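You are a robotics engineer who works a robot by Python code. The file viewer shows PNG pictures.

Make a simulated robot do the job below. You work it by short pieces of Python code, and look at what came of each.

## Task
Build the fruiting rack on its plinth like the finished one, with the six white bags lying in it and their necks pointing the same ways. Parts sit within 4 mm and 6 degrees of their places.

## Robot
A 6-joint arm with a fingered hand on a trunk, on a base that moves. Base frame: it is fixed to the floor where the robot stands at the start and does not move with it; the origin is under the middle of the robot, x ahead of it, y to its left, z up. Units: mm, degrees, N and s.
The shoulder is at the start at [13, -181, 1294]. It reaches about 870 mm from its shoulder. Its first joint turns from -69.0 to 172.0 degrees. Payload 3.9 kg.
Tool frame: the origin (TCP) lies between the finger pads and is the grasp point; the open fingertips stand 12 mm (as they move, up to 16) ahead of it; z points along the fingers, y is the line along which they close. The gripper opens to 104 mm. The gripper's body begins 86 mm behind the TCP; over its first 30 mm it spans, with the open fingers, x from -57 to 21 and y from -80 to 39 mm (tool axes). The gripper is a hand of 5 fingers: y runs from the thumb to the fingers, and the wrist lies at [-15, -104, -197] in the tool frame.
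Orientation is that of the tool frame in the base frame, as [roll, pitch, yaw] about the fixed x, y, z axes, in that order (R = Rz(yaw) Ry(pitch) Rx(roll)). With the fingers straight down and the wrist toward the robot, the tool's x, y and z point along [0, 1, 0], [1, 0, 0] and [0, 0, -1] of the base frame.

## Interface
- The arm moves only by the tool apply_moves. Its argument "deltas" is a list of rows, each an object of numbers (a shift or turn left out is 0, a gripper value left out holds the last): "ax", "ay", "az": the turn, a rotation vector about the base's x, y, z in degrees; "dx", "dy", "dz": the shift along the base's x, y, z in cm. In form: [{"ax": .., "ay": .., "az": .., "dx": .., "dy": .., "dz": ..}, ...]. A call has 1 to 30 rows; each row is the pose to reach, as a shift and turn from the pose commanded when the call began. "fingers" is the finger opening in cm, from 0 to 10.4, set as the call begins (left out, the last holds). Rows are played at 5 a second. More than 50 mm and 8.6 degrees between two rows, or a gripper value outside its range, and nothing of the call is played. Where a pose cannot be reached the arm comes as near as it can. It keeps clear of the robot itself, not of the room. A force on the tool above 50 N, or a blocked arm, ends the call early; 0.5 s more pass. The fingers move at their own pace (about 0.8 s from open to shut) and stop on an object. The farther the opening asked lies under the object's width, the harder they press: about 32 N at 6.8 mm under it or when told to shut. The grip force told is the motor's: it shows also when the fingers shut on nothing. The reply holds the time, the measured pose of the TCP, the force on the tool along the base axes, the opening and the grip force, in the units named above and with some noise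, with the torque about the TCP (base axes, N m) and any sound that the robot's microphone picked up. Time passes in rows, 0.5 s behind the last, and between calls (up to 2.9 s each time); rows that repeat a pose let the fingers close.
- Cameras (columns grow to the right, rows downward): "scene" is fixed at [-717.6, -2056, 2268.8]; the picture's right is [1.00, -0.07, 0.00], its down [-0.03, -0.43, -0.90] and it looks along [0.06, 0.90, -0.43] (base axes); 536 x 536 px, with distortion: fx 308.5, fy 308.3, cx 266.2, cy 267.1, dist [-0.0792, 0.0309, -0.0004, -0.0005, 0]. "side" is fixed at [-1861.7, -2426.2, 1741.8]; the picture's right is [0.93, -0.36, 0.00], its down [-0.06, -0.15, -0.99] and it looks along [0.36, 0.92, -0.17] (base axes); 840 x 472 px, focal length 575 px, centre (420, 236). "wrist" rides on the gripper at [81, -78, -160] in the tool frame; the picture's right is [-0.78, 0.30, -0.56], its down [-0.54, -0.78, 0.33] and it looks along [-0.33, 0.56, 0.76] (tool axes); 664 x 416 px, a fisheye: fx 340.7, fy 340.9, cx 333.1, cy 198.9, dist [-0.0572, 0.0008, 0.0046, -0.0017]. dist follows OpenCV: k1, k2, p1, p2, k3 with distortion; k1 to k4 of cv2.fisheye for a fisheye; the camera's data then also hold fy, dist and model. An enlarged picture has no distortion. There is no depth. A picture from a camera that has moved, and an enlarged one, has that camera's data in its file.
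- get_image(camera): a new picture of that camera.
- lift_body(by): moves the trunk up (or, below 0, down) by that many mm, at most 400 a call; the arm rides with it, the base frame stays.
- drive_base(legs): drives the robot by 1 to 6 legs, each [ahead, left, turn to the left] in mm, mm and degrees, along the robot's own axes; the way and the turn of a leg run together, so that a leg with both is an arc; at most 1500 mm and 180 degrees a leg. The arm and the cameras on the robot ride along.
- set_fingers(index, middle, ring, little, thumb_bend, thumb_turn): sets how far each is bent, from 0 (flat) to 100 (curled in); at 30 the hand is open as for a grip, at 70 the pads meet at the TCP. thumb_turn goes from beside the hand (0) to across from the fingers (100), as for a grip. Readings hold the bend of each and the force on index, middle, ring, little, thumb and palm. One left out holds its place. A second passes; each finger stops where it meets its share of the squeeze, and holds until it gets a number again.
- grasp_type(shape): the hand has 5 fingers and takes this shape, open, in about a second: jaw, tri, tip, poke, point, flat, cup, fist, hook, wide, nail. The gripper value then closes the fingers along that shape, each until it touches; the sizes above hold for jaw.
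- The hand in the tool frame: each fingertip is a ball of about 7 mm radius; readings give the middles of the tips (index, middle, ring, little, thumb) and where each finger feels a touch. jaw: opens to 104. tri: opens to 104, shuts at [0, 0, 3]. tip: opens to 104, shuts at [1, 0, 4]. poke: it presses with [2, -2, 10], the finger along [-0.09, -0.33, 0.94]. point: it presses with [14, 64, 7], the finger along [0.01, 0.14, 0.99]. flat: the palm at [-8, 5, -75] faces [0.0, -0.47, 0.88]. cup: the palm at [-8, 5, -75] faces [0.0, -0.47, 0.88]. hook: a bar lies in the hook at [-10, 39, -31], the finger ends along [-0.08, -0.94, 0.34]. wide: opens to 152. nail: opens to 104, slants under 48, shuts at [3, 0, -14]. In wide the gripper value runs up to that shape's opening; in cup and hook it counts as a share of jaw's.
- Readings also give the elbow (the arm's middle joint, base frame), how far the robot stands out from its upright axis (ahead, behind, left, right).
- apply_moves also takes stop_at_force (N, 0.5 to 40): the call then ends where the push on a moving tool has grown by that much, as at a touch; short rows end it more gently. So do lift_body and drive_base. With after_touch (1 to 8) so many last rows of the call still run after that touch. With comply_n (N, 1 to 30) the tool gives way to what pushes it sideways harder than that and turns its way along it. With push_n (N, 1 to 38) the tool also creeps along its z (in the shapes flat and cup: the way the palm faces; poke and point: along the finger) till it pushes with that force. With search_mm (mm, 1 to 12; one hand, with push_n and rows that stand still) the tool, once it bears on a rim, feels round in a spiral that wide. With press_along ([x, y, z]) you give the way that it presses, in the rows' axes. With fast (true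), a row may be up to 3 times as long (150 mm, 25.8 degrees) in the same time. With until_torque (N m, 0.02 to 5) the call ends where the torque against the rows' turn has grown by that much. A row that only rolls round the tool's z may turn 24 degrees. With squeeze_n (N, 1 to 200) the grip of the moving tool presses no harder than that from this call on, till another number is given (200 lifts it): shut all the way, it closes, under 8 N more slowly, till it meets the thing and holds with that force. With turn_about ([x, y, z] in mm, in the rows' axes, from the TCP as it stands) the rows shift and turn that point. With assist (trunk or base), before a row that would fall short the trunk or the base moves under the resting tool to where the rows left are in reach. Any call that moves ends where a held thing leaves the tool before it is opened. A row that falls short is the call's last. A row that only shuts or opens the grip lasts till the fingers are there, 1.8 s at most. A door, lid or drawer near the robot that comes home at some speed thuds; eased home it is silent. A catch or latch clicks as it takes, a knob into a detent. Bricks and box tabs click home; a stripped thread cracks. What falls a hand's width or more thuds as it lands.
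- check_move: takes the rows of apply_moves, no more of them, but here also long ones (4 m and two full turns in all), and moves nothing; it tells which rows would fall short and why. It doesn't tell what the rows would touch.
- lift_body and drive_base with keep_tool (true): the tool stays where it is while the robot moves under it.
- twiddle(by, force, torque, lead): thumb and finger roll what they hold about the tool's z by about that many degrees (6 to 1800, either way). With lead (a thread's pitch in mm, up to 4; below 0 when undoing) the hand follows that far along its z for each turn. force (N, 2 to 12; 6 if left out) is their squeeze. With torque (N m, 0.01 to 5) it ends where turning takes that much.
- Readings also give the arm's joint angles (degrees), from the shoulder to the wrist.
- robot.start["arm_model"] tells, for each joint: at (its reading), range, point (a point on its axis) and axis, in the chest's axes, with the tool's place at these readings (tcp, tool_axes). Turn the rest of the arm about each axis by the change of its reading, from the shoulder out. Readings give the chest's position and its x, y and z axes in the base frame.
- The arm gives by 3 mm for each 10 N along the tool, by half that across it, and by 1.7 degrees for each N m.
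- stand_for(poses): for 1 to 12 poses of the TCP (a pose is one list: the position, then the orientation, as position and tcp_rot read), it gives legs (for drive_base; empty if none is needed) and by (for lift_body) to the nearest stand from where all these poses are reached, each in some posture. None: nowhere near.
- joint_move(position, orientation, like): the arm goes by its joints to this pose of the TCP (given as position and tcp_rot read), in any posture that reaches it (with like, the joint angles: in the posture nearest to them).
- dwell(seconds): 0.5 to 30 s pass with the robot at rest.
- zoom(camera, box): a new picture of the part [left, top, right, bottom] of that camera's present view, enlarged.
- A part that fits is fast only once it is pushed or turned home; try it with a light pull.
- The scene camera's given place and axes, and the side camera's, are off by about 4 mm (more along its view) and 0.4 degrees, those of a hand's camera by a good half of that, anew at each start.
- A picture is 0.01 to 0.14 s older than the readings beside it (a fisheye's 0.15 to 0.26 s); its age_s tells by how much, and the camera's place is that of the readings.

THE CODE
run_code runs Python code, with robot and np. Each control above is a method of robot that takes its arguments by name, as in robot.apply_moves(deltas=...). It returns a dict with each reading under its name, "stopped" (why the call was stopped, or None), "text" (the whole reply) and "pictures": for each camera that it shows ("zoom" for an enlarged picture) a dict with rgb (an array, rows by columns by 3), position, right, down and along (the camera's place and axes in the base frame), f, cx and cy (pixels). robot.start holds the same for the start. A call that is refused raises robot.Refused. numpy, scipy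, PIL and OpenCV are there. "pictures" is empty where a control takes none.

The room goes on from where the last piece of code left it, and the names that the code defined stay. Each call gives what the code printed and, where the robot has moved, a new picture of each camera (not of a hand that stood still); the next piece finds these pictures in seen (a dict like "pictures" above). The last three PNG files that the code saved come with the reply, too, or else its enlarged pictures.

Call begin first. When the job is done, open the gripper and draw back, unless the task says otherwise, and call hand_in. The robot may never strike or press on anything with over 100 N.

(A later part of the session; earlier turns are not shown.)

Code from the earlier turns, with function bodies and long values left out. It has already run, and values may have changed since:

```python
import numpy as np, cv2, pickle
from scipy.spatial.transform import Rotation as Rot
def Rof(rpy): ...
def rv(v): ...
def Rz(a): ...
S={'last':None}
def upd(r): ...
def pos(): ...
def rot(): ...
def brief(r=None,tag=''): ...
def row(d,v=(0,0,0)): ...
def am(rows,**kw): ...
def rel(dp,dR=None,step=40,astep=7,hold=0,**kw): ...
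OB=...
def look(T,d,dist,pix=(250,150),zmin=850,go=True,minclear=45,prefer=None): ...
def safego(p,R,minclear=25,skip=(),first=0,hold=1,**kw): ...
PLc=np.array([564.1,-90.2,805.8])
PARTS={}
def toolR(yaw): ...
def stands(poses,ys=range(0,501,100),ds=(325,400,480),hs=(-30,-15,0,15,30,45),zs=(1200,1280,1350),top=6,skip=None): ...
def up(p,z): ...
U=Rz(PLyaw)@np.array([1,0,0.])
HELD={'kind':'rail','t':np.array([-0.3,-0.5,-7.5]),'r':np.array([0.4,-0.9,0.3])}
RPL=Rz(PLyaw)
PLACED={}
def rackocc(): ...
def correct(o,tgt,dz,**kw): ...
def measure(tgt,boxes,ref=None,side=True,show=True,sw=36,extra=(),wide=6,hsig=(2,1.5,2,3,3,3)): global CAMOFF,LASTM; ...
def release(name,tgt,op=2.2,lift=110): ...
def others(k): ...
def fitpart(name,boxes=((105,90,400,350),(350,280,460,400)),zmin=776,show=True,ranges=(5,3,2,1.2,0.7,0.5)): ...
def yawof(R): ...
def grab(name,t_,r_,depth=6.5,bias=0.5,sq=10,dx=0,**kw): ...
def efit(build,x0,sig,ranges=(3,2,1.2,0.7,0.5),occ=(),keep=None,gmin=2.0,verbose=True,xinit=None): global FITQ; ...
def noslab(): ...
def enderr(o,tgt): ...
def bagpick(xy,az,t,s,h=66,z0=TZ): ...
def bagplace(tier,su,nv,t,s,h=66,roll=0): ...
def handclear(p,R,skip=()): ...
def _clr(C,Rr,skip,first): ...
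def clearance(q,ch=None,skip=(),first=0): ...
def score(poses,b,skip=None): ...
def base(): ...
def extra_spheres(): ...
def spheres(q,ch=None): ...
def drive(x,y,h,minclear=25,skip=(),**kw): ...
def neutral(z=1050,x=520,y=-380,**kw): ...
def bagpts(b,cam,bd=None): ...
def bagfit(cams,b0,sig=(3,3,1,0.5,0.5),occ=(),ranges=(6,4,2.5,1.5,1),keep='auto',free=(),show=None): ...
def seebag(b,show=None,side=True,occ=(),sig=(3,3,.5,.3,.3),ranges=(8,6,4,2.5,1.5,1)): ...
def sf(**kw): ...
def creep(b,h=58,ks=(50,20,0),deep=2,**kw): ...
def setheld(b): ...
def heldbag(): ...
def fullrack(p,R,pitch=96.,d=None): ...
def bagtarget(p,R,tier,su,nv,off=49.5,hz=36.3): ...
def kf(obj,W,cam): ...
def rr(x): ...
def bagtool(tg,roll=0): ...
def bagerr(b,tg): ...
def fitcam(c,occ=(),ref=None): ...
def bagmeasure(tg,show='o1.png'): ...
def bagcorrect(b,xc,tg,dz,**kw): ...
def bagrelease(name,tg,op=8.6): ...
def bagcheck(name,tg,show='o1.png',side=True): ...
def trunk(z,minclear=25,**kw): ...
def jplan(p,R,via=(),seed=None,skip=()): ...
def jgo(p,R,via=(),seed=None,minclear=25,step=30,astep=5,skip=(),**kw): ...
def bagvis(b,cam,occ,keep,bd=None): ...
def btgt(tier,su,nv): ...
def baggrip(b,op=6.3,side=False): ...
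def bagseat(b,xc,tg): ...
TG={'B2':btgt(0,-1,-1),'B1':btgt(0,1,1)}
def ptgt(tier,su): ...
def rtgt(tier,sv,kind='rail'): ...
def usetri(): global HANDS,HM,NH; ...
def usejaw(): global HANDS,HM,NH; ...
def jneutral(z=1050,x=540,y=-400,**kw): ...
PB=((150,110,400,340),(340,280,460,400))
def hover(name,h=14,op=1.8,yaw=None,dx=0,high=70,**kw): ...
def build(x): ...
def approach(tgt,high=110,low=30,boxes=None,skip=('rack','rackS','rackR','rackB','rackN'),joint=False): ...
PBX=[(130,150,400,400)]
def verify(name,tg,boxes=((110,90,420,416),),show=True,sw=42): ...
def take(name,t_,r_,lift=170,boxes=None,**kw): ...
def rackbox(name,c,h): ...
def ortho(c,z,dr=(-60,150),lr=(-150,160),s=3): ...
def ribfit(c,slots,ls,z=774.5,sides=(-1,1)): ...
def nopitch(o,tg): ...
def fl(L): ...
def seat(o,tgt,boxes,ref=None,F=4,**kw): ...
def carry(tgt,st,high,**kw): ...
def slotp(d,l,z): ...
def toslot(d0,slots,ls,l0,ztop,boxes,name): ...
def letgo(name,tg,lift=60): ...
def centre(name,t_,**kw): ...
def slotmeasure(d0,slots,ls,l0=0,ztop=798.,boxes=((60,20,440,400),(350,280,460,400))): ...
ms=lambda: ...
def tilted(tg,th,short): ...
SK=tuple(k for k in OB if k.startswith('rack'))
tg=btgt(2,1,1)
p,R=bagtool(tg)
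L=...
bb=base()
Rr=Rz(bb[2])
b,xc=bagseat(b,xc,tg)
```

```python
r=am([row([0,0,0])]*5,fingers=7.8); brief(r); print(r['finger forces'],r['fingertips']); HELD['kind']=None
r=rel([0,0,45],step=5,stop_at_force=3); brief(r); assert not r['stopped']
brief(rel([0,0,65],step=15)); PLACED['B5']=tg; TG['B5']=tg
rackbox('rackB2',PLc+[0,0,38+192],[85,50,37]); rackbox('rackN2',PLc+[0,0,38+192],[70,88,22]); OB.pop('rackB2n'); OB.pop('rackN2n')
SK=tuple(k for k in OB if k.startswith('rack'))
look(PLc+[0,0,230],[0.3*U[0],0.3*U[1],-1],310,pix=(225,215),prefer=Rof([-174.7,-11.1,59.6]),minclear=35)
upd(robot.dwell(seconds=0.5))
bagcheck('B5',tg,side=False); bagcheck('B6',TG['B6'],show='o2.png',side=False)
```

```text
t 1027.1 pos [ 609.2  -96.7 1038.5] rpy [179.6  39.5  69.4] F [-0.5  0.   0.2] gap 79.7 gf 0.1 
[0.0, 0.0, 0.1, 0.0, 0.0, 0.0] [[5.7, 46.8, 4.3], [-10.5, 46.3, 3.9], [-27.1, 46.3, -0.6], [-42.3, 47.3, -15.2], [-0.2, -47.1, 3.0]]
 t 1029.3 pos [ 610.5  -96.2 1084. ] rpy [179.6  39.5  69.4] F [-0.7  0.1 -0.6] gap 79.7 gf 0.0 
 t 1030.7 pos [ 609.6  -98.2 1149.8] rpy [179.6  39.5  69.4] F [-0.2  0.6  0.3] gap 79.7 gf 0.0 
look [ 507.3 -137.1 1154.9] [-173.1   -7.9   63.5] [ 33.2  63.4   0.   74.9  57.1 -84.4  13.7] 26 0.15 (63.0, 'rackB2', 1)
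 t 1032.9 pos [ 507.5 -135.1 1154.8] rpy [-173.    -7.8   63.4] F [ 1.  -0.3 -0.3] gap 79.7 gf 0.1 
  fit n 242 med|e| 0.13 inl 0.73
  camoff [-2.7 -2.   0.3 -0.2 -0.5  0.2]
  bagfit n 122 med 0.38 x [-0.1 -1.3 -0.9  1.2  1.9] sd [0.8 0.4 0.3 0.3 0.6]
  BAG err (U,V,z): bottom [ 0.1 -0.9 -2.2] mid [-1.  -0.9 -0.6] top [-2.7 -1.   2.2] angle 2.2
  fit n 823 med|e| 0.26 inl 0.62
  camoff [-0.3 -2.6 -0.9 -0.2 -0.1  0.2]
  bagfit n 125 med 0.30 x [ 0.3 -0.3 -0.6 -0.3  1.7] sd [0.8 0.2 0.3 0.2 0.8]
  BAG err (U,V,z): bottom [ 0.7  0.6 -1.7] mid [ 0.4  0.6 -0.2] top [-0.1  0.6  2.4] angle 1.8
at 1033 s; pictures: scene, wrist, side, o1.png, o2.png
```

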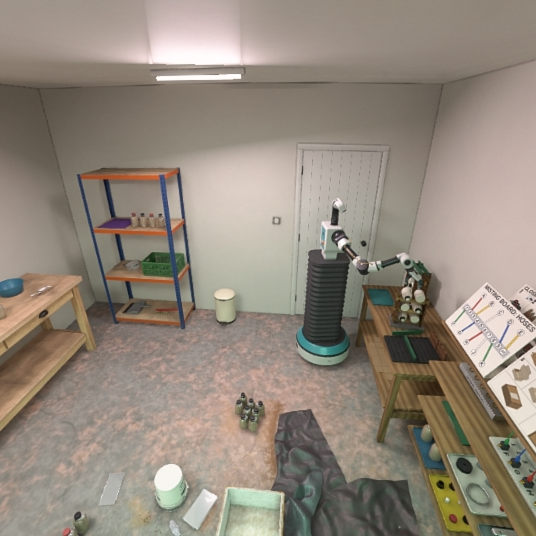

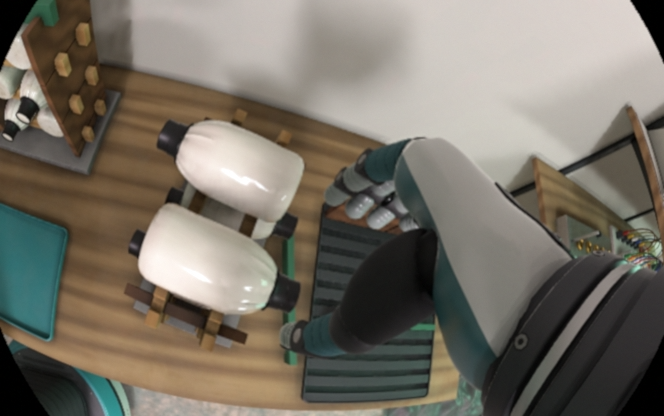

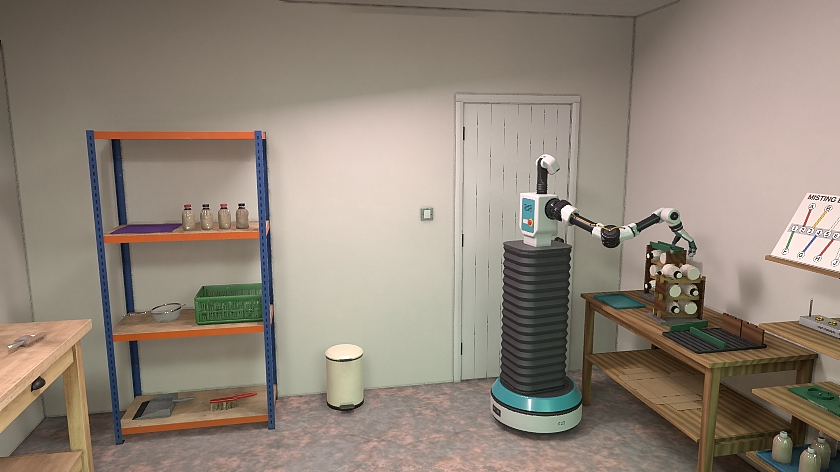

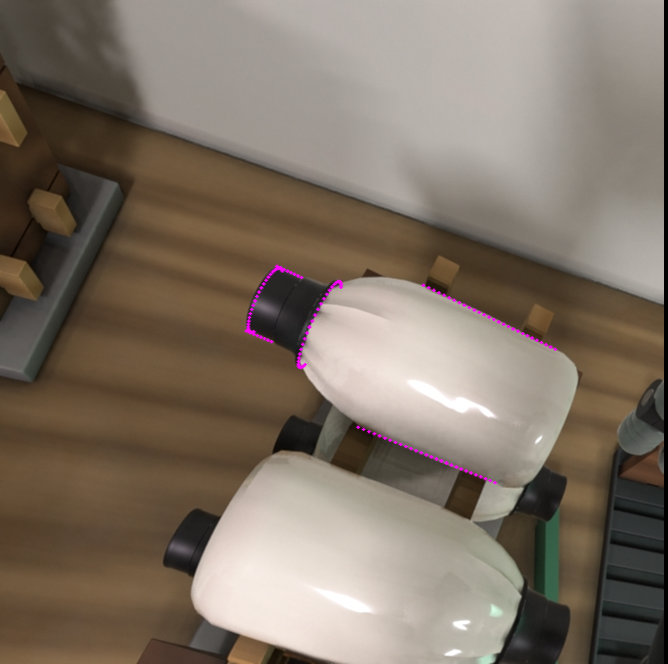

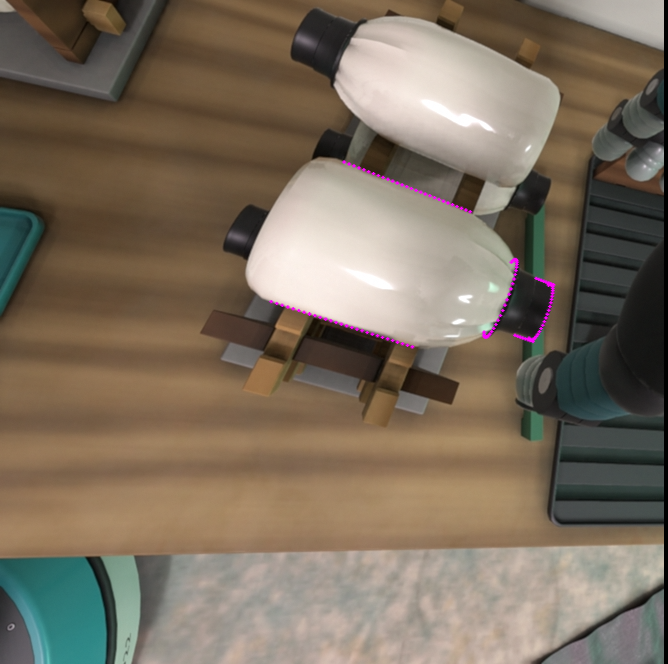

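```python
PLACED['B5']=TG['B5']; PLACED['B6']=TG['B6']
brief(rel([0,0,45],step=25))
usetri()
for su in(1,-1):
    t=ptgt(2,su); poses=[(up(t[1],-7),toolR(70)),(up(t[1],105),toolR(70))]
    print(su,fl(stands(poses,ys=(200,300,400,450,500,550),ds=(320,380,450,520,580),hs=(-15,-8,0,8,15),zs=(1350,),skip=SK,top=6)))
for n in('P1L','P1R'):
    c=PARTS[n][1]; Rg=toolR(80.5); print(n,c,fl(stands([(up(c,-7),Rg),(up(c,170),Rg)],ys=(-50,0,50),ds=(320,360),hs=(0,8,15),zs=(1265,1305,1345),skip=('tray','panels'),top=6)))
```

```text
t 1034.3 pos [ 508.1 -136.7 1197.5] rpy [-173.    -7.8   63.4] F [-0.4 -0.6 -0.7] gap 79.7 gf 0.0 
1 [(27, -3, 300, 0, 1350), (26, 75, 400, -8, 1350), (25, -91, 200, 15, 1350), (25, 83, 450, 0, 1350), (23, 75, 400, 0, 1350), (23, -3, 300, 8, 1350)]
-1 [(26, -189, 400, 0, 1350), (26, -32, 550, -15, 1350), (26, -111, 500, 0, 1350), (25, -120, 450, -8, 1350), (25, -189, 400, 8, 1350), (24, -111, 500, -8, 1350)]
P1L [ 640.  -371.   859.5] [(34, -2, -50, 15, 1345), (32, 6, 0, 15, 1345), (31, 6, 0, 8, 1305), (31, -43, -50, 15, 1305), (30, -34, 0, 15, 1265), (30, 15, 50, 8, 1305)]
P1R [ 619.1 -505.2  859.5] [(30, -2, -50, 8, 1265), (26, -2, -50, 8, 1305), (25, -2, -50, 0, 1265), (23, 6, 0, 8, 1265), (23, -43, -50, 15, 1265), (23, -2, -50, 15, 1345)]
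at 1037 s; pictures: scene, wrist, side
```

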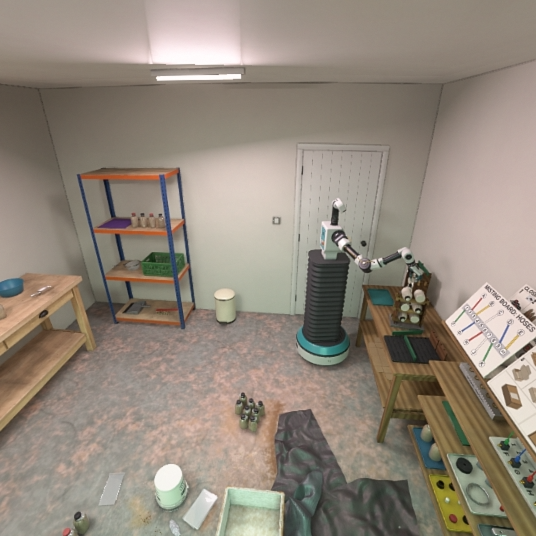

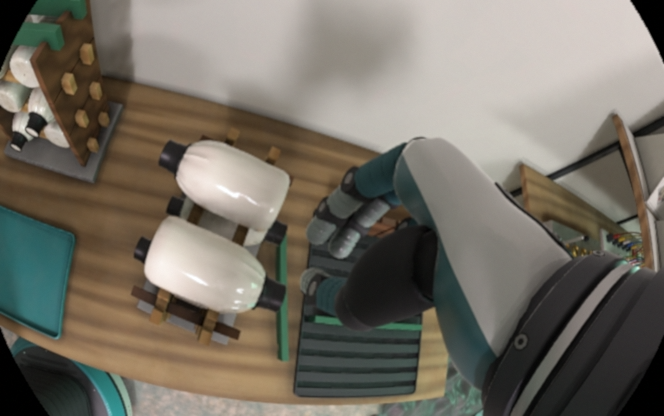

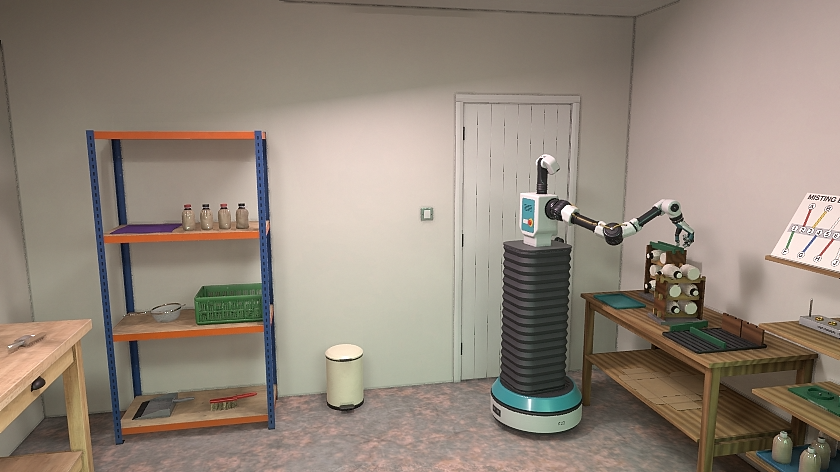

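```python
jneutral(z=1200,x=520,y=-470)
drive(0,-40,15)
t_,r_=hover('P1L',h=15,boxes=PB[:1],zmin=790,show=False)
t_,r_=centre('P1L',t_,boxes=PB[:1],zmin=790)
assert abs(t_[0])<3 and abs(t_[1])<2.5
o=take('P1L',t_,r_,lift=170)
```

```text
jplan [ 40.1  46.6   0.   95.6  47.  -96.9   4. ] clear (111.0, 'rackB2', 2) sv [0.1 0.2 0.2 0.2 0.2 0.2 0.2 0.2 0.2 0.2]
 t 1039.3 pos [ 570.2   18.6 1195. ] rpy [-179.9   -0.3   90. ] F [0.9 0.  0.1] gap 16.7 gf 0.0 
[ 39.9  46.7   0.   95.7  47.2 -96.9   4.1]
drive ((114.0, 'rackB2', 2), 'move first')
 t 1044.8 pos [ 618.2 -354.7 1195. ] rpy [-179.9   -0.3  104.6] F [ 0.6 -0.1  0.1] gap 16.7 gf 0.1 
base [-3.0, -28.2, 14.4]
path True [ 22.5  30.2   0.   73.6  17.5 -62.5  17.6] 24 0.25 (64.0, 'rackN2', 12)
 t 1046.9 pos [ 638.9 -370.2  930.7] rpy [-179.8   -0.1   80.6] F [-0.1  0.  -0.4] gap 16.7 gf 0.0 
path True [ 23.3  27.    0.   63.4  15.6 -53.2  15.3] 50 0.32 (59.0, 'rackN2', 12)
 t 1047.9 pos [ 641.5 -372.   872.8] rpy [179.8   0.2  80.2] F [-0.1  0.8  0.2] gap 16.7 gf 0.0 
  fit n 142 med|e| 0.09 inl 0.90
  d [ 2.1 -0.3 -0.2 -0.2  0.  -0.2] sd [0.1 0.3 0.6 0.5 0.2 0.2]
   P1L [ 640.6 -368.9  859.3] in tool [ 2.9 -1.4 13.5] [-0.   0.2  0. ]
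 t 1048.6 pos [ 640.6 -371.   873.7] rpy [179.8   0.2  80.1] F [ 0.6  0.2 -0.3] gap 16.7 gf 0.0 
  fit n 139 med|e| 0.11 inl 0.94
  d [-2.3  0.3 -0.1 -0.2 -0.2  0.1] sd [0.2 0.3 0.6 0.7 0.2 0.2]
   P1L [ 640.  -371.2  859.3] in tool [-0.2 -0.6 14.4] [-0.2  0.4 -0.2]
 t 1049.5 pos [ 641.6 -369.9  867.8] rpy [179.8   0.3  80.1] F [ 0.2 -0.1 -0.7] gap 16.7 gf 0.0 
  fit n 150 med|e| 0.08 inl 0.89
  d [ 1.1 -0.9  0.1  0.3  0.2 -0.2] sd [0.2 0.3 0.6 0.4 0.2 0.2]
   P1L [ 641.1 -370.2  859.4] in tool [-0.3 -0.5  8.4] [ 0.1  0.3 -0. ]
 t 1051.3 pos [ 640.8 -368.6  852.3] rpy [179.8   0.3  80.2] F [ 0.2 -0.2 -0.1] gap 16.7 gf 0.0 
 t 1053.4 pos [ 640.8 -368.5  851.8] rpy [179.8   0.3  80.1] F [-0.3  0.7 -0.6] gap 7.3 gf 11.6 
   > touch: [[8.6, 6.4, 4.5], [-7.3, 5.8, 4.3], -, -, [-0.1, -6.6, 3.3]]
[5.6, 5.2, 0.0, 0.1, 10.8, 0.0]
 t 1054.8 pos [ 639.  -368.3  872.4] rpy [179.8   0.3  80.1] F [-0.1  0.5 -0.8] gap 7.3 gf 11.6 
   > touch: [[8.8, 6.6, 3.6], [-7.7, 5.4, 3.4], -, -, [0.3, -5.8, 3.3]]
 t 1056.7 pos [ 639.3 -370.3 1023.4] rpy [179.7   0.3  80.1] F [ 1.1  0.2 -1.4] gap 7.1 gf 11.8 
   > touch: [[8.5, 5.9, 3.5], [-8.3, 5.8, 4.6], -, -, [1.2, -5.6, 3.0]]
  fit n 220 med|e| 0.08 inl 0.93
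  in hand [-0.4 -1.3 -6.5] [ 0.2 -0.1  0.8]
at 1057 s; pictures: scene, wrist, side, o1.png
```

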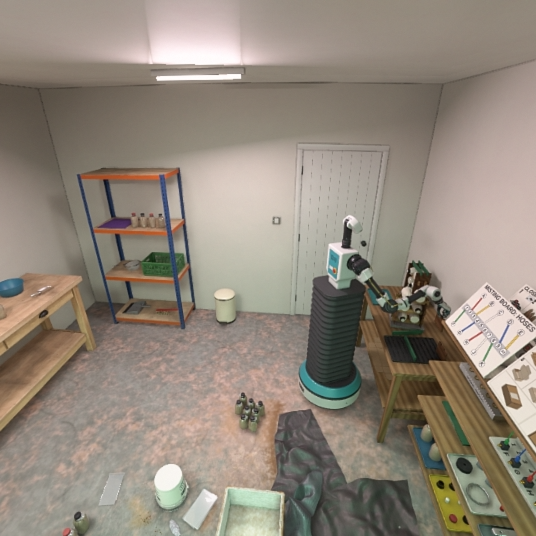

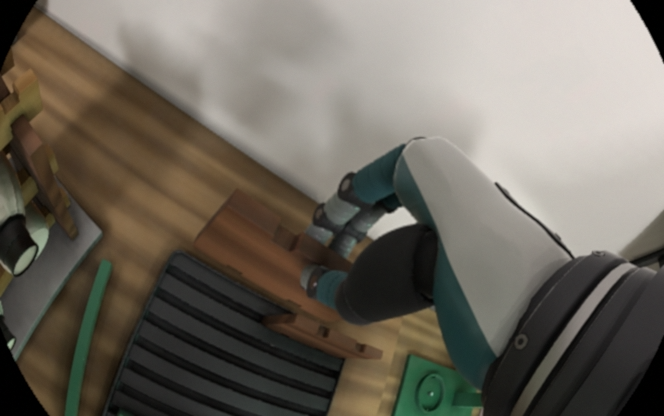

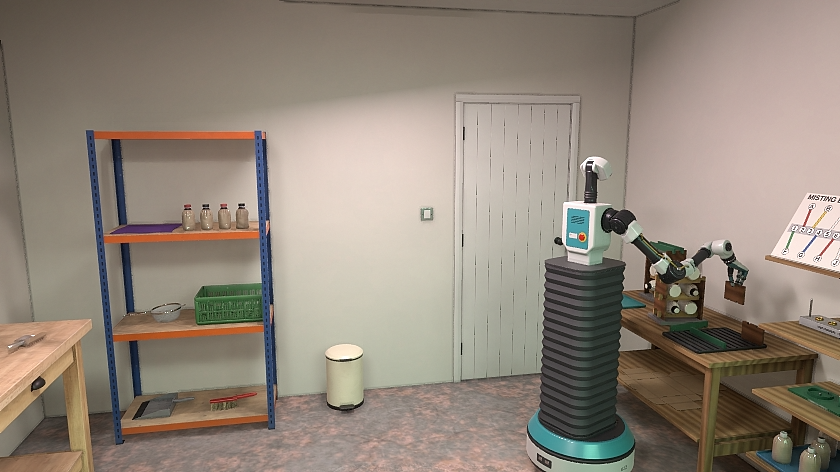

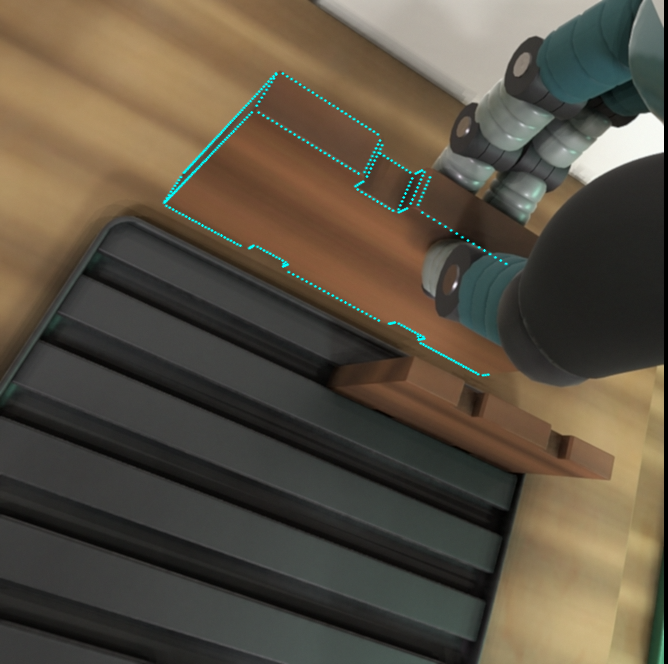

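```python
tgt=ptgt(2,1); st=(-3,300,0)
safego(np.array([640,-385,1120.]),toolR(80),step=25)
bb=base(); Rr=Rz(bb[2]); jgo(np.r_[bb[:2],0]+Rr@[620,-450,1205],Rr@toolR(70))
drive(*st)
approach(tgt,high=112,low=32,boxes=PBX,skip=SK)
upd(robot.dwell(seconds=0.5))
o=measure(tgt,PBX,ref=noslab(),sw=40); print(enderr(o,tgt))
```

```text
path True [ 33.7  40.4   0.   89.   26.2 -88.3  19.7] 27 0.29 (105.0, 'panels', 33)
 t 1058.2 pos [ 641.2 -384.5 1119.6] rpy [-179.9   -0.3   80.2] F [-0.8 -0.5 -0.5] gap 7.1 gf 12.2 
   > touch: [[8.8, 6.2, 3.8], [-8.3, 6.5, 3.4], -, -, [0.8, -6.3, 2.8]]
jplan [ 59.7  24.    0.   69.1  10.1 -93.3   7. ] clear (82.0, 'wall', 8) sv [0.3 0.3 0.3 0.3 0.3 0.3 0.3 0.3 0.3 0.3]
 t 1060.1 pos [ 710.9 -313.9 1201.5] rpy [-179.7    0.    84.5] F [ 0.3  0.5 -0.9] gap 7.1 gf 12.0 
   > touch: [[8.6, 5.9, 4.3], [-7.7, 6.0, 4.0], -, -, [1.1, -6.3, 2.7]]
[ 59.8  23.7   0.   69.    9.8 -93.3   6.9]
drive ((44.0, 'rackB2', 33), 'turn first')
 t 1063.8 pos [ 617.7 -158.2 1201.1] rpy [-179.7    0.    70. ] F [-0.4  0.3 -1. ] gap 7.1 gf 12.3 
   > touch: [[9.0, 5.8, 4.2], [-8.7, 5.6, 4.3], -, -, [0.6, -6.2, 3.3]]
base [-2.4, 300.3, -0.4]
path True [ 65.9  18.2   0.   56.5   4.6 -86.1   6.2] 26 0.27 (39.0, 'rackB2', 31)
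 t 1065.3 pos [ 658.5 -123.6 1198.4] rpy [179.9  -0.2  70.4] F [ 0.7 -0.1 -0.9] gap 7.1 gf 12.0 
   > touch: [[8.8, 6.3, 3.5], [-9.6, 6.3, 4.4], -, -, [0.2, -6.5, 3.5]]
  fit n 205 med|e| 0.07 inl 0.88
  in hand [-0.8 -1.1 -6.3] [ 0.2 -0.1  0.5]
path True [ 57.2  18.1   0.   57.4   5.7 -78.5   8. ] 32 0.28 (166.0, 'wall', 4)
 t 1067.3 pos [ 659.9 -123.5 1119.7] rpy [179.6   0.1  70.9] F [-0.1 -0.1 -1.1] gap 7.7 gf 12.3 
   > touch: [[9.1, 5.8, 4.1], [-8.6, 6.2, 4.0], -, -, [0.0, -6.2, 3.4]]
  fit n 208 med|e| 0.09 inl 0.92
  fit n 328 med|e| 0.18 inl 0.74
  wrist only [-1.4 -0.5 30.5] [-0.4 -0.4  1.2]
  fit n 1401 med|e| 0.18 inl 0.75
  in hand [-1.1 -1.2 -6.5] [ 0.2  0.5 -0. ] camoff [ 0.3 -2.  -1.9 -0.   0.1  0.3] side [-0.1 -0.3 -0.7]
  ERR shift [-1.5 -1.3 30.5] turn [-0.2 -0.4  1.1]
[[-0.9 -1.  30.6]
 [-0.9 -2.1 30.3]]
at 1068 s; pictures: scene, wrist, side, o1.png, o2.png
```

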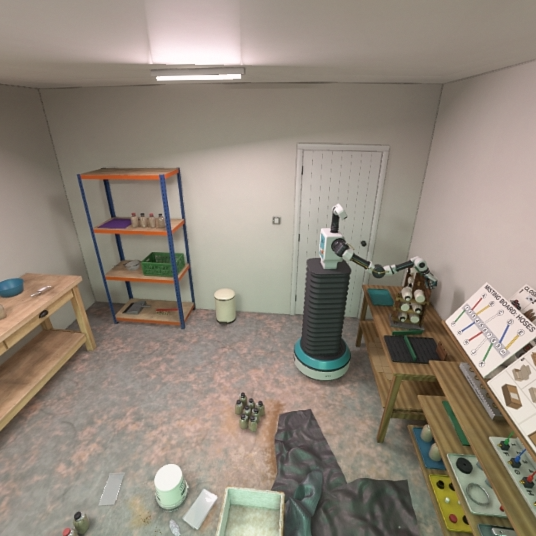

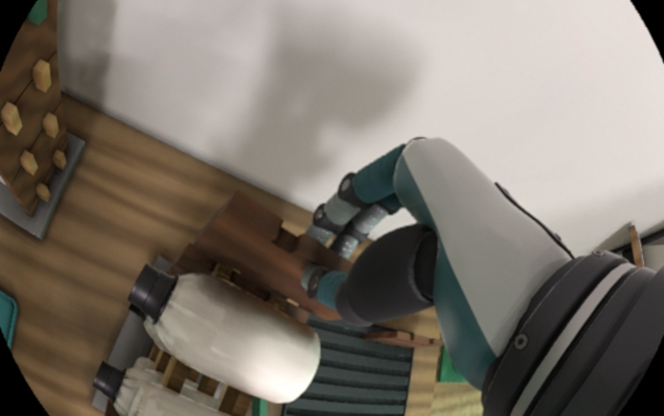

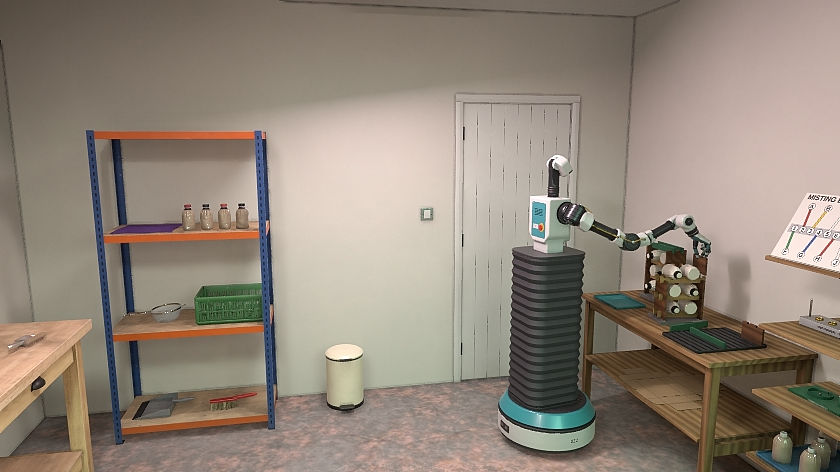

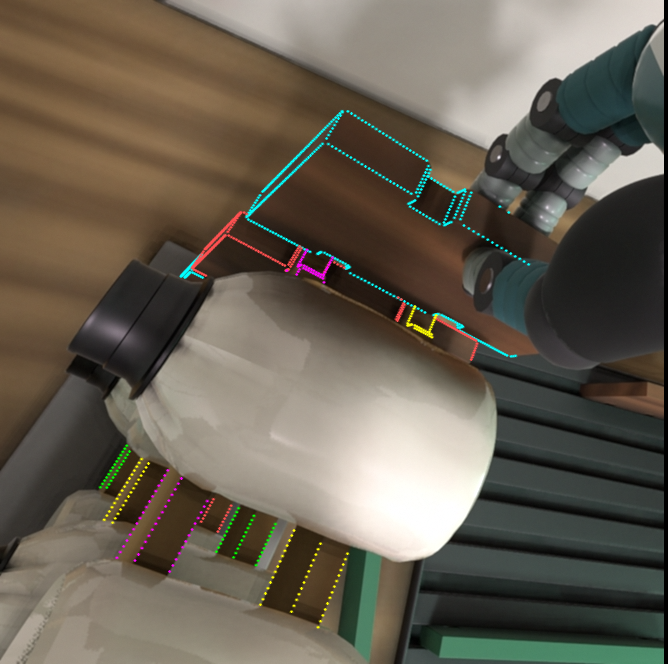

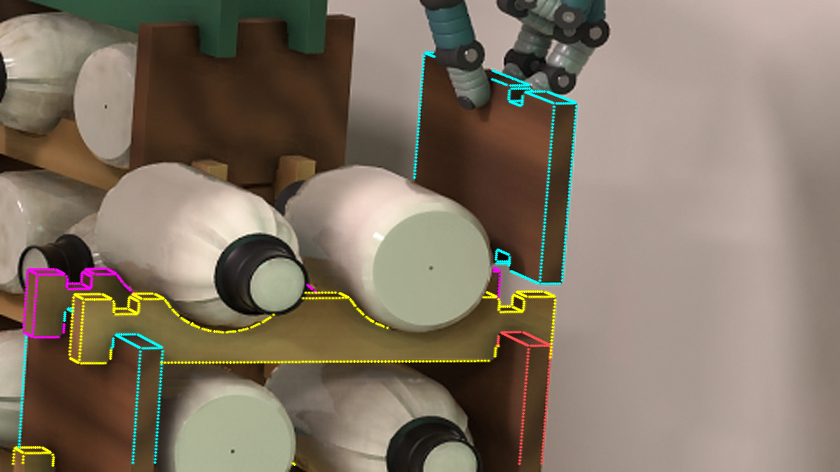

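```python
def follow(tgt,names):
    d=np.mean([PLACED[n][1]-TG[n][1] for n in names],0); d[2]=0; print('follow',d@RPL); return (tgt[0],tgt[1]+d*0.8,tgt[2])
t2=follow(tgt,('R1','R5'))
o=seat(o,t2,PBX,sw=40)
if enderr(o,tgt)[:,2].max()<1.5:
    release('P1L',tgt,lift=80); HELD['kind']=None; TG['P1L']=tgt
    verify('P1L',tgt)
```

```text
follow [ 0.2 -0.5  0. ]
 t 1069.1 pos [ 659.8 -124.2 1108.9] rpy [179.8   0.4  69.7] F [ 0.   0.  -0.5] gap 7.7 gf 11.9 
   > touch: [[9.2, 6.4, 4.4], [-9.6, 5.5, 4.5], -, -, [-0.3, -6.1, 2.8]]
  fit n 208 med|e| 0.08 inl 0.92
  fit n 290 med|e| 0.19 inl 0.76
  wrist only [ 0.1 -0.2 20.4] [-0.1  0.   0.2]
  fit n 1370 med|e| 0.19 inl 0.75
  in hand [-1.1 -1.1 -6.2] [ 0.3  0.6 -0.1] camoff [ 0.1 -0.1 -1.1 -0.2 -0.   0.3] side [ 0.1 -0.1 -0.3]
  ERR shift [ 0.1 -0.4 20.2] turn [-0.  -0.   0.1]
  ends [ 0.1 -0.4 20.2  0.1 -0.5 20.2]
 t 1070.4 pos [ 659.1 -122.9 1100.2] rpy [179.8   0.4  69.7] F [ 0.1 -0.4 -0.3] gap 7.7 gf 12.4 
   > touch: [[9.0, 6.0, 4.7], [-9.1, 5.7, 4.2], -, -, [-0.1, -5.5, 2.9]]
  fit n 193 med|e| 0.06 inl 0.95
  fit n 252 med|e| 0.16 inl 0.73
  wrist only [-0.6  0.4 11.1] [-0.  -0.4  0.3]
  fit n 1335 med|e| 0.17 inl 0.75
  in hand [-1.1 -1.2 -6.7] [ 0.4  0.9 -0.3] camoff [ 0.1 -1.8 -1.9 -0.2 -0.1  0.5] side [ 0.1 -0.  -0.5]
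  ERR shift [-0.5  0.2 11.2] turn [-0.  -0.4  0.5]
  ends [ 0.1  0.5 11.4  0.1 -0.  11. ]
 t 1072.7 pos [ 657.9 -124.5 1088.4] rpy [179.7   0.5  69.7] F [0.  0.2 1.7] gap 7.1 gf 12.5 
   > touch: [[9.4, 5.8, 3.6], [-8.7, 5.9, 3.5], -, -, [0.4, -5.7, 3.1]]
  fit n 159 med|e| 0.06 inl 0.94
  fit n 215 med|e| 0.16 inl 0.72
  wrist only [-0.7 -0.5 -0.1] [-0.4 -0.   0.1]
  fit n 1262 med|e| 0.18 inl 0.70
  in hand [-1.2 -1.5 -6.5] [ 0.3  0.7 -0.1] camoff [ 1.8 -0.1 -1.3 -0.2  0.   0.2] side [-0.  -0.1 -1. ]
  ERR shift [-0.4  0.1 -0.2] turn [-0.1 -0.   0. ]
  ends [-0.4 -0.  -0.2 -0.4 -0.1 -0.2]
 t 1074.4 pos [ 657.2 -124.1 1086.6] rpy [179.7   0.5  69.7] F [-0.4 -0.4  0.6] gap 21.6 gf 0.0 
 t 1075.6 pos [ 657.6 -123.8 1105.6] rpy [179.7   0.5  69.7] F [ 0.2 -0.2  0.7] gap 21.6 gf 0.0 
 t 1076.5 pos [ 658.1 -123.3 1166.6] rpy [179.7   0.5  69.7] F [-0.1  0.   0.7] gap 21.7 gf 0.1 
  fit n 703 med|e| 0.37 inl 0.49
  fit n 1508 med|e| 0.26 inl 0.59
  VERIFY P1L shift [-0.3 -0.3  0. ] turn [-0.1 -0.2  0. ]
at 1077 s; pictures: scene, wrist, side, o2.png, o1.png
```

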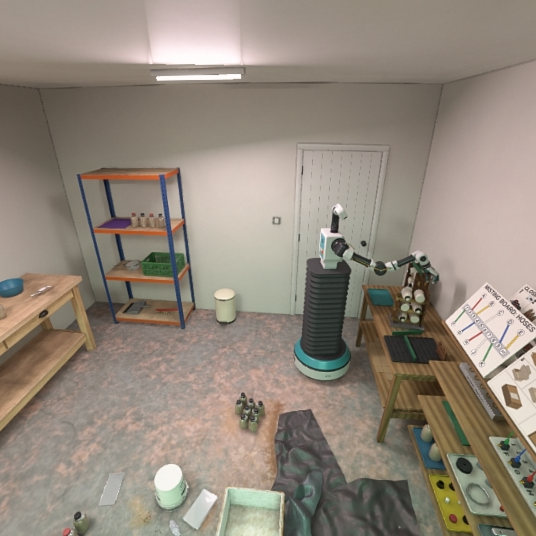

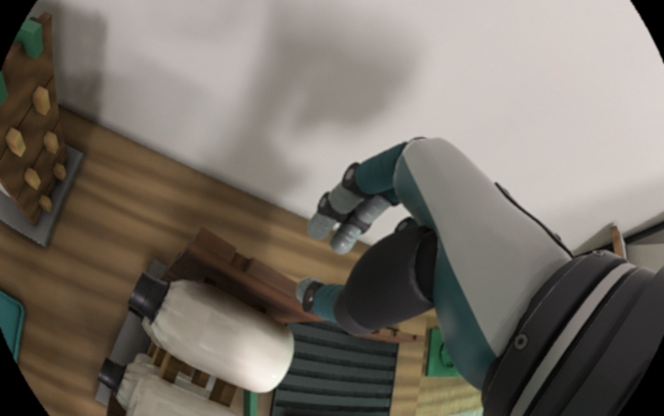

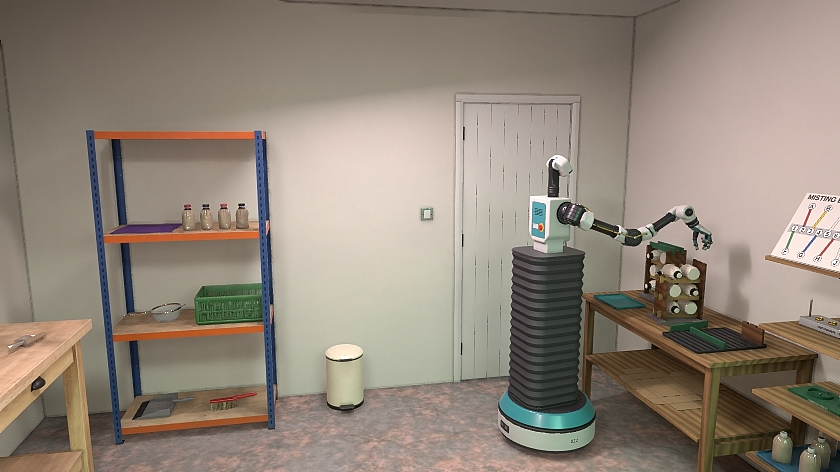

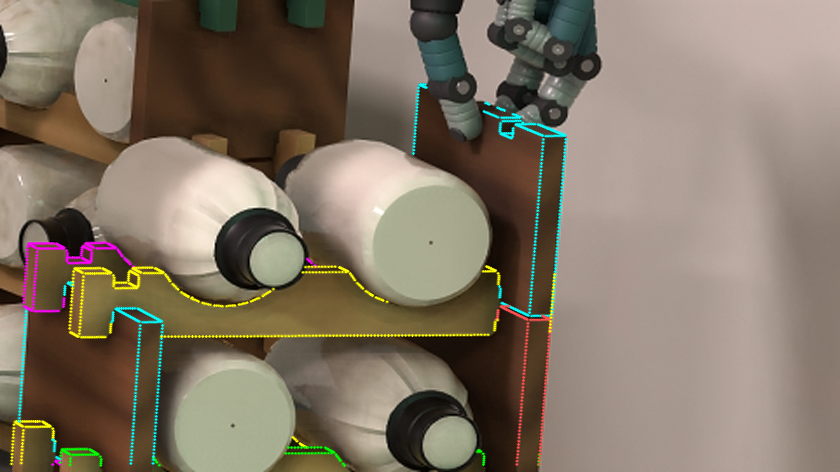

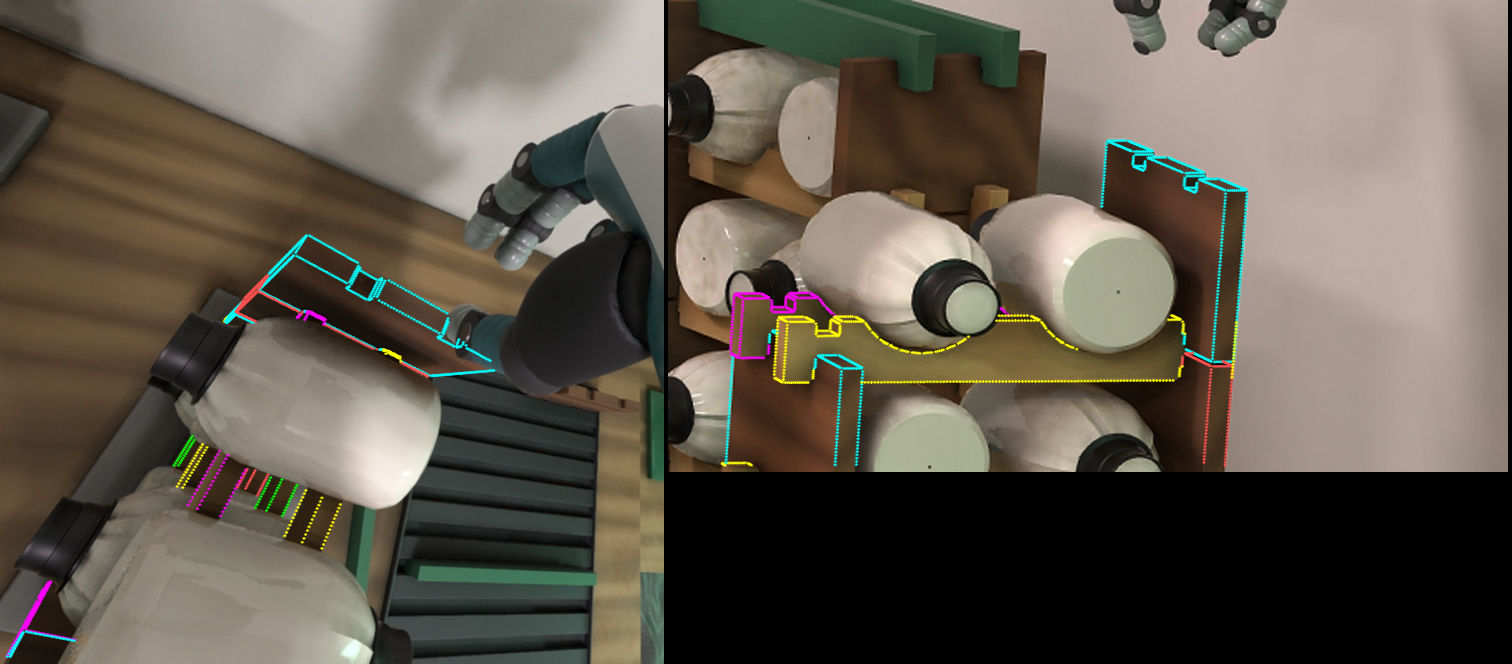

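```python
rackbox('rackP2f',PLc+100*U+[0,0,240],[6,65,48]); SK=tuple(k for k in OB if k.startswith('rack'))
brief(rel([0,0,40],step=20))
jneutral(z=1205,x=560,y=-470)
drive(-2,-40,8)
trunk(1300)
t_,r_=hover('P1R',h=15,boxes=PB[:1],zmin=790,show=False)
t_,r_=centre('P1R',t_,boxes=PB[:1],zmin=790)
assert abs(t_[0])<3 and abs(t_[1])<2.5
o=take('P1R',t_,r_,lift=170)
```

```text
t 1077.4 pos [ 659.2 -124.3 1206.9] rpy [179.7   0.5  69.7] F [ 0.6 -0.5  0.1] gap 21.7 gf 0.1 
jplan [ 49.4  38.6   0.   84.5  38.  -98.   -3.2] clear (96.0, 'rackP2f', 2) sv [0.3 0.3 0.3 0.3 0.3 0.3 0.3 0.3 0.3 0.3]
 t 1079.0 pos [ 555.8 -177.9 1200.3] rpy [-180.    -0.3   89.6] F [ 0.   0.  -0.5] gap 21.7 gf 0.2 
[ 49.6  38.    0.   84.4  37.2 -98.1  -3.3]
drive ((113.0, 'rackP2f', 1), 'move first')
 t 1082.7 pos [ 623.7 -423.9 1200.1] rpy [-179.8   -0.3   98.2] F [0.3 0.4 0. ] gap 21.7 gf 0.1 
base [1.3, -39.2, 8.5]
 t 1083.9 pos [ 623.4 -423.4 1151.1] rpy [-179.8   -0.3   98.2] F [0.  0.7 0.4] gap 21.7 gf 0.1 
chest [-26.4, -47.5, 1303.1] [-404.0, 53.0]
path True [ 29.5  38.6   0.   67.3  31.1 -63.7   4.4] 23 0.28 (137.0, 'wall', 8)
 t 1086.6 pos [ 620.3 -507.2  930.2] rpy [180.    0.   80.6] F [0.6 0.2 0.2] gap 16.0 gf 0.1 
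path True [ 29.9  35.1   0.   58.4  29.8 -55.6   0.7] 55 0.25 (137.0, 'wall', 8)
 t 1087.9 pos [ 620.8 -502.6  873.4] rpy [180.    0.   80.6] F [ 0.6 -0.2 -0.1] gap 16.0 gf 0.0 
  fit n 140 med|e| 0.10 inl 0.99
  d [ 0.8 -0.2  0.8 -0.6 -0.1  0.5] sd [0.2 0.3 0.6 0.7 0.2 0.2]
   P1R [ 619.4 -504.5  860.3] in tool [-2.1 -1.  13.1] [-0.6  0.1 -0.4]
 t 1088.5 pos [ 619.7 -505.9  872.4] rpy [-179.9    0.    80.6] F [-0.4 -0.6  0.3] gap 16.0 gf 0.0 
  fit n 144 med|e| 0.11 inl 0.97
  d [-1.8 -0.1 -1.1 -0.1  0.  -0. ] sd [0.1 0.3 0.6 0.7 0.2 0.2]
   P1R [ 619.2 -506.2  859.2] in tool [-0.4 -0.4 13.2] [-0.8  0.1 -0.4]
 t 1089.5 pos [ 618.1 -505.7  868.2] rpy [-179.9    0.    81. ] F [-0.2  0.7  0.7] gap 16.0 gf 0.1 
  fit n 147 med|e| 0.10 inl 0.99
  d [ 0.5  1.7 -1.3 -0.2  0.  -0. ] sd [0.1 0.3 0.7 0.7 0.2 0.2]
   P1R [ 617.7 -505.5  857.9] in tool [ 0.2 -0.4 10.3] [-1.   0.1  0. ]
 t 1091.4 pos [ 618.3 -506.1  852. ] rpy [-179.9    0.    81. ] F [-0.2  0.2 -0.2] gap 16.0 gf 0.2 
 t 1093.0 pos [ 618.3 -506.2  851.7] rpy [-179.9    0.    80.9] F [0.2 0.  0.7] gap 6.4 gf 12.7 
   > touch: [[8.5, 5.2, 3.8], [-9.7, 5.5, 4.1], -, -, [-0.5, -6.2, 3.3]]
[7.2, 4.9, 0.0, 0.0, 11.9, 0.0]
 t 1094.3 pos [ 617.1 -505.6  871.5] rpy [-179.9    0.    81. ] F [-0.4  0.  -0.4] gap 6.4 gf 11.9 
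   > touch: [[9.4, 4.8, 3.3], [-9.0, 4.9, 4.4], -, -, [-0.2, -6.9, 2.6]]
 t 1096.4 pos [ 618.5 -506.2 1023.1] rpy [-179.9    0.    80.9] F [-0.4 -0.2 -1.4] gap 6.4 gf 11.5 
   > touch: [[9.7, 4.7, 4.4], [-8.5, 5.2, 3.3], -, -, [0.1, -6.7, 3.2]]
  fit n 164 med|e| 0.16 inl 0.79
  in hand [ 0.3  0.4 -7.8] [ 2.2  0.3 -3.6]
at 1096 s; pictures: scene, wrist, side, o1.png
```

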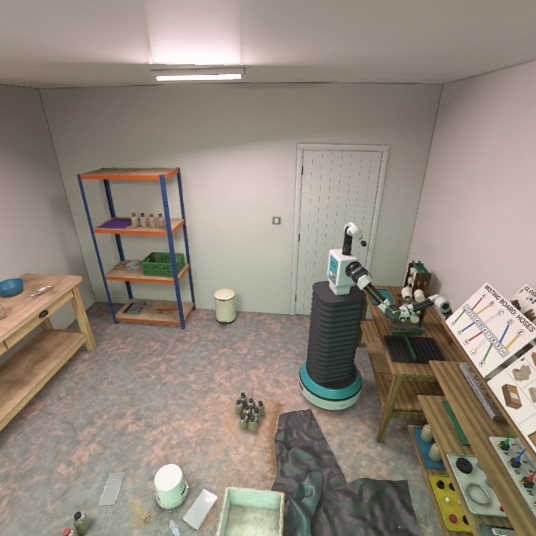

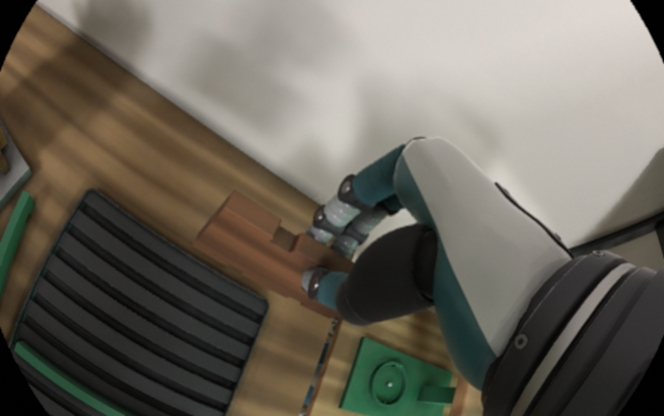

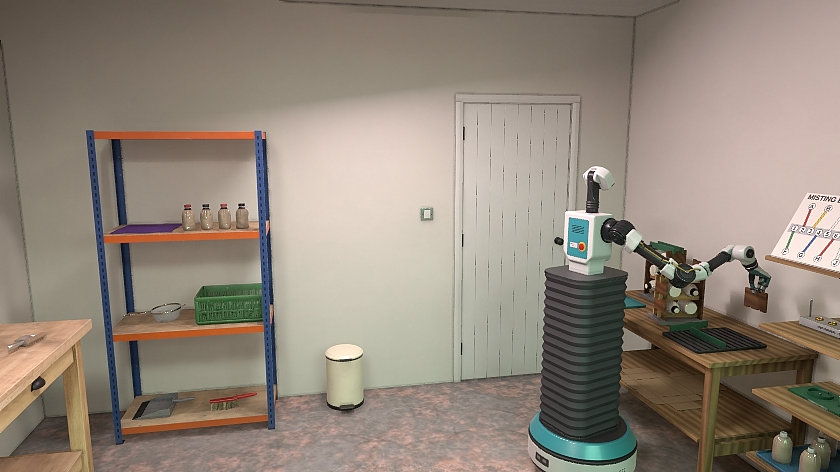

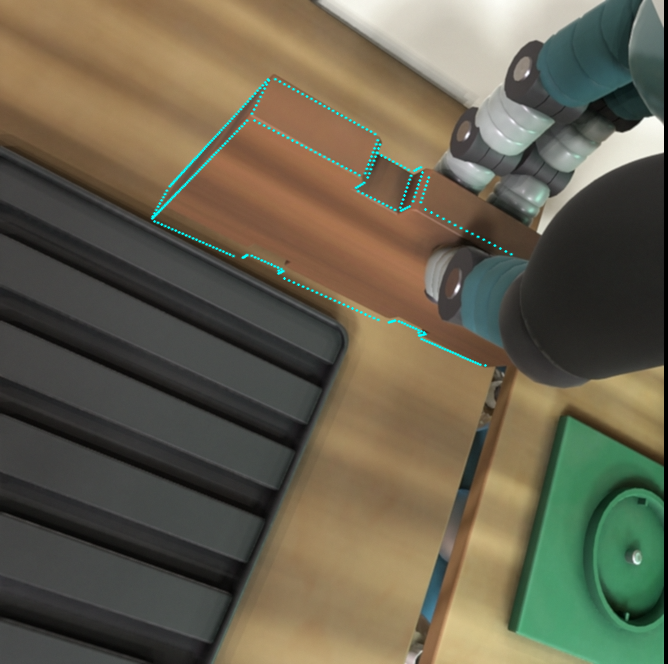

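```python
HELD['t']=np.array([0.3,-1.0,-6.8]); HELD['r']=np.zeros(3)
tgt=ptgt(2,-1); st=(-130,470,0)
safego(np.array([600,-490,1100.]),toolR(78),step=25)
trunk(1350)
bb=base(); Rr=Rz(bb[2]); jgo(np.r_[bb[:2],0]+Rr@[585,-520,1205],Rr@toolR(70))
drive(*st)
approach(tgt,high=112,low=32,boxes=PBX,skip=SK)
upd(robot.dwell(seconds=0.5))
o=measure(tgt,PBX,ref=noslab(),sw=40); print(enderr(o,tgt))
```

```text
path True [ 35.6  46.9   0.   87.8  34.8 -88.1  15.5] 27 0.25 (99.0, 'panels', 33)
 t 1097.7 pos [ 600.5 -489.3 1097.8] rpy [179.9   0.   77.9] F [-1.2  0.  -0.9] gap 6.3 gf 11.8 
   > touch: [[7.7, 5.2, 4.2], [-9.4, 6.0, 4.2], -, -, [0.1, -7.1, 3.4]]
 t 1098.9 pos [ 599.8 -491.4 1144. ] rpy [-180.    -0.1   78. ] F [ 0.  -0.7 -0.1] gap 6.3 gf 12.2 
   > touch: [[8.5, 5.3, 3.2], [-8.9, 6.2, 3.9], -, -, [-1.0, -7.4, 2.4]]
chest [-26.8, -48.7, 1345.4] [-450.0, 7.0]
jplan [ 57.9  34.2   0.   69.7  19.7 -93.    4.2] clear (109.0, 'wall', 8) sv [0.3 0.3 0.3 0.3 0.3 0.3 0.3 0.3 0.3 0.3]
 t 1100.9 pos [ 654.8 -471.3 1204.7] rpy [179.9  -0.2  78.6] F [ 0.2  0.7 -0.7] gap 6.2 gf 12.0 
   > touch: [[8.4, 5.2, 3.8], [-9.1, 4.9, 3.5], -, -, [-0.1, -5.9, 3.6]]
[ 57.6  34.4   0.   70.7  19.9 -93.4   4.4]
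drive ((46.0, 'rackB2', 33), 'turn first')
 t 1104.7 pos [ 447.3  -51.8 1205.4] rpy [179.8  -0.1  70.3] F [ 0.   0.1 -0.3] gap 6.1 gf 11.7 
   > touch: [[8.6, 6.3, 4.0], [-9.1, 6.1, 4.3], -, -, [0.2, -6.1, 2.8]]
base [-135.6, 470.7, 0.3]
path True [ 63.3  32.2   0.   58.7  16.6 -87.5   0.7] 28 0.24 (40.0, 'rackB2', 29)
 t 1106.2 pos [ 473.3  -57.  1198.7] rpy [-179.9    0.2   69.9] F [-0.3 -0.8 -0.5] gap 5.5 gf 11.9 
   > touch: [[10.2, 4.6, 4.6], [-9.2, 5.9, 4.6], -, -, [0.1, -6.3, 2.2]]
  fit n 219 med|e| 0.09 inl 0.95
  in hand [ 0.4 -0.9 -7.6] [ 1.2  0.3 -1.9]
path True [ 51.   32.3   0.   63.6  17.9 -79.3   6. ] 30 0.26 (250.0, 'model', 33)
 t 1108.1 pos [ 469.6  -58.4 1119.2] rpy [178.7   0.3  68.4] F [ 0.4  0.4 -1.5] gap 6.4 gf 12.2 
   > touch: [[9.3, 5.3, 4.3], [-8.8, 5.2, 4.1], -, -, [-0.1, -6.4, 2.9]]
  fit n 217 med|e| 0.09 inl 0.93
  fit n 1040 med|e| 0.28 inl 0.59
  wrist only [-3.9  0.9 32.3] [ 0.4  0.  -0.6]
  fit n 2322 med|e| 0.20 inl 0.70
  in hand [ 0.4 -0.7 -8.2] [ 1.8  0.1 -0.9] camoff [-0.5 -2.  -1.1 -0.  -0.1  0.1] side [-0.5  0.1 -2.2]
  ERR shift [-4.1  0.4 32.4] turn [ 0.5  0.  -0.6]
[[-4.1  0.9 32.4]
 [-4.1  1.4 32.4]]
at 1109 s; pictures: scene, wrist, side, o1.png, o2.png
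```

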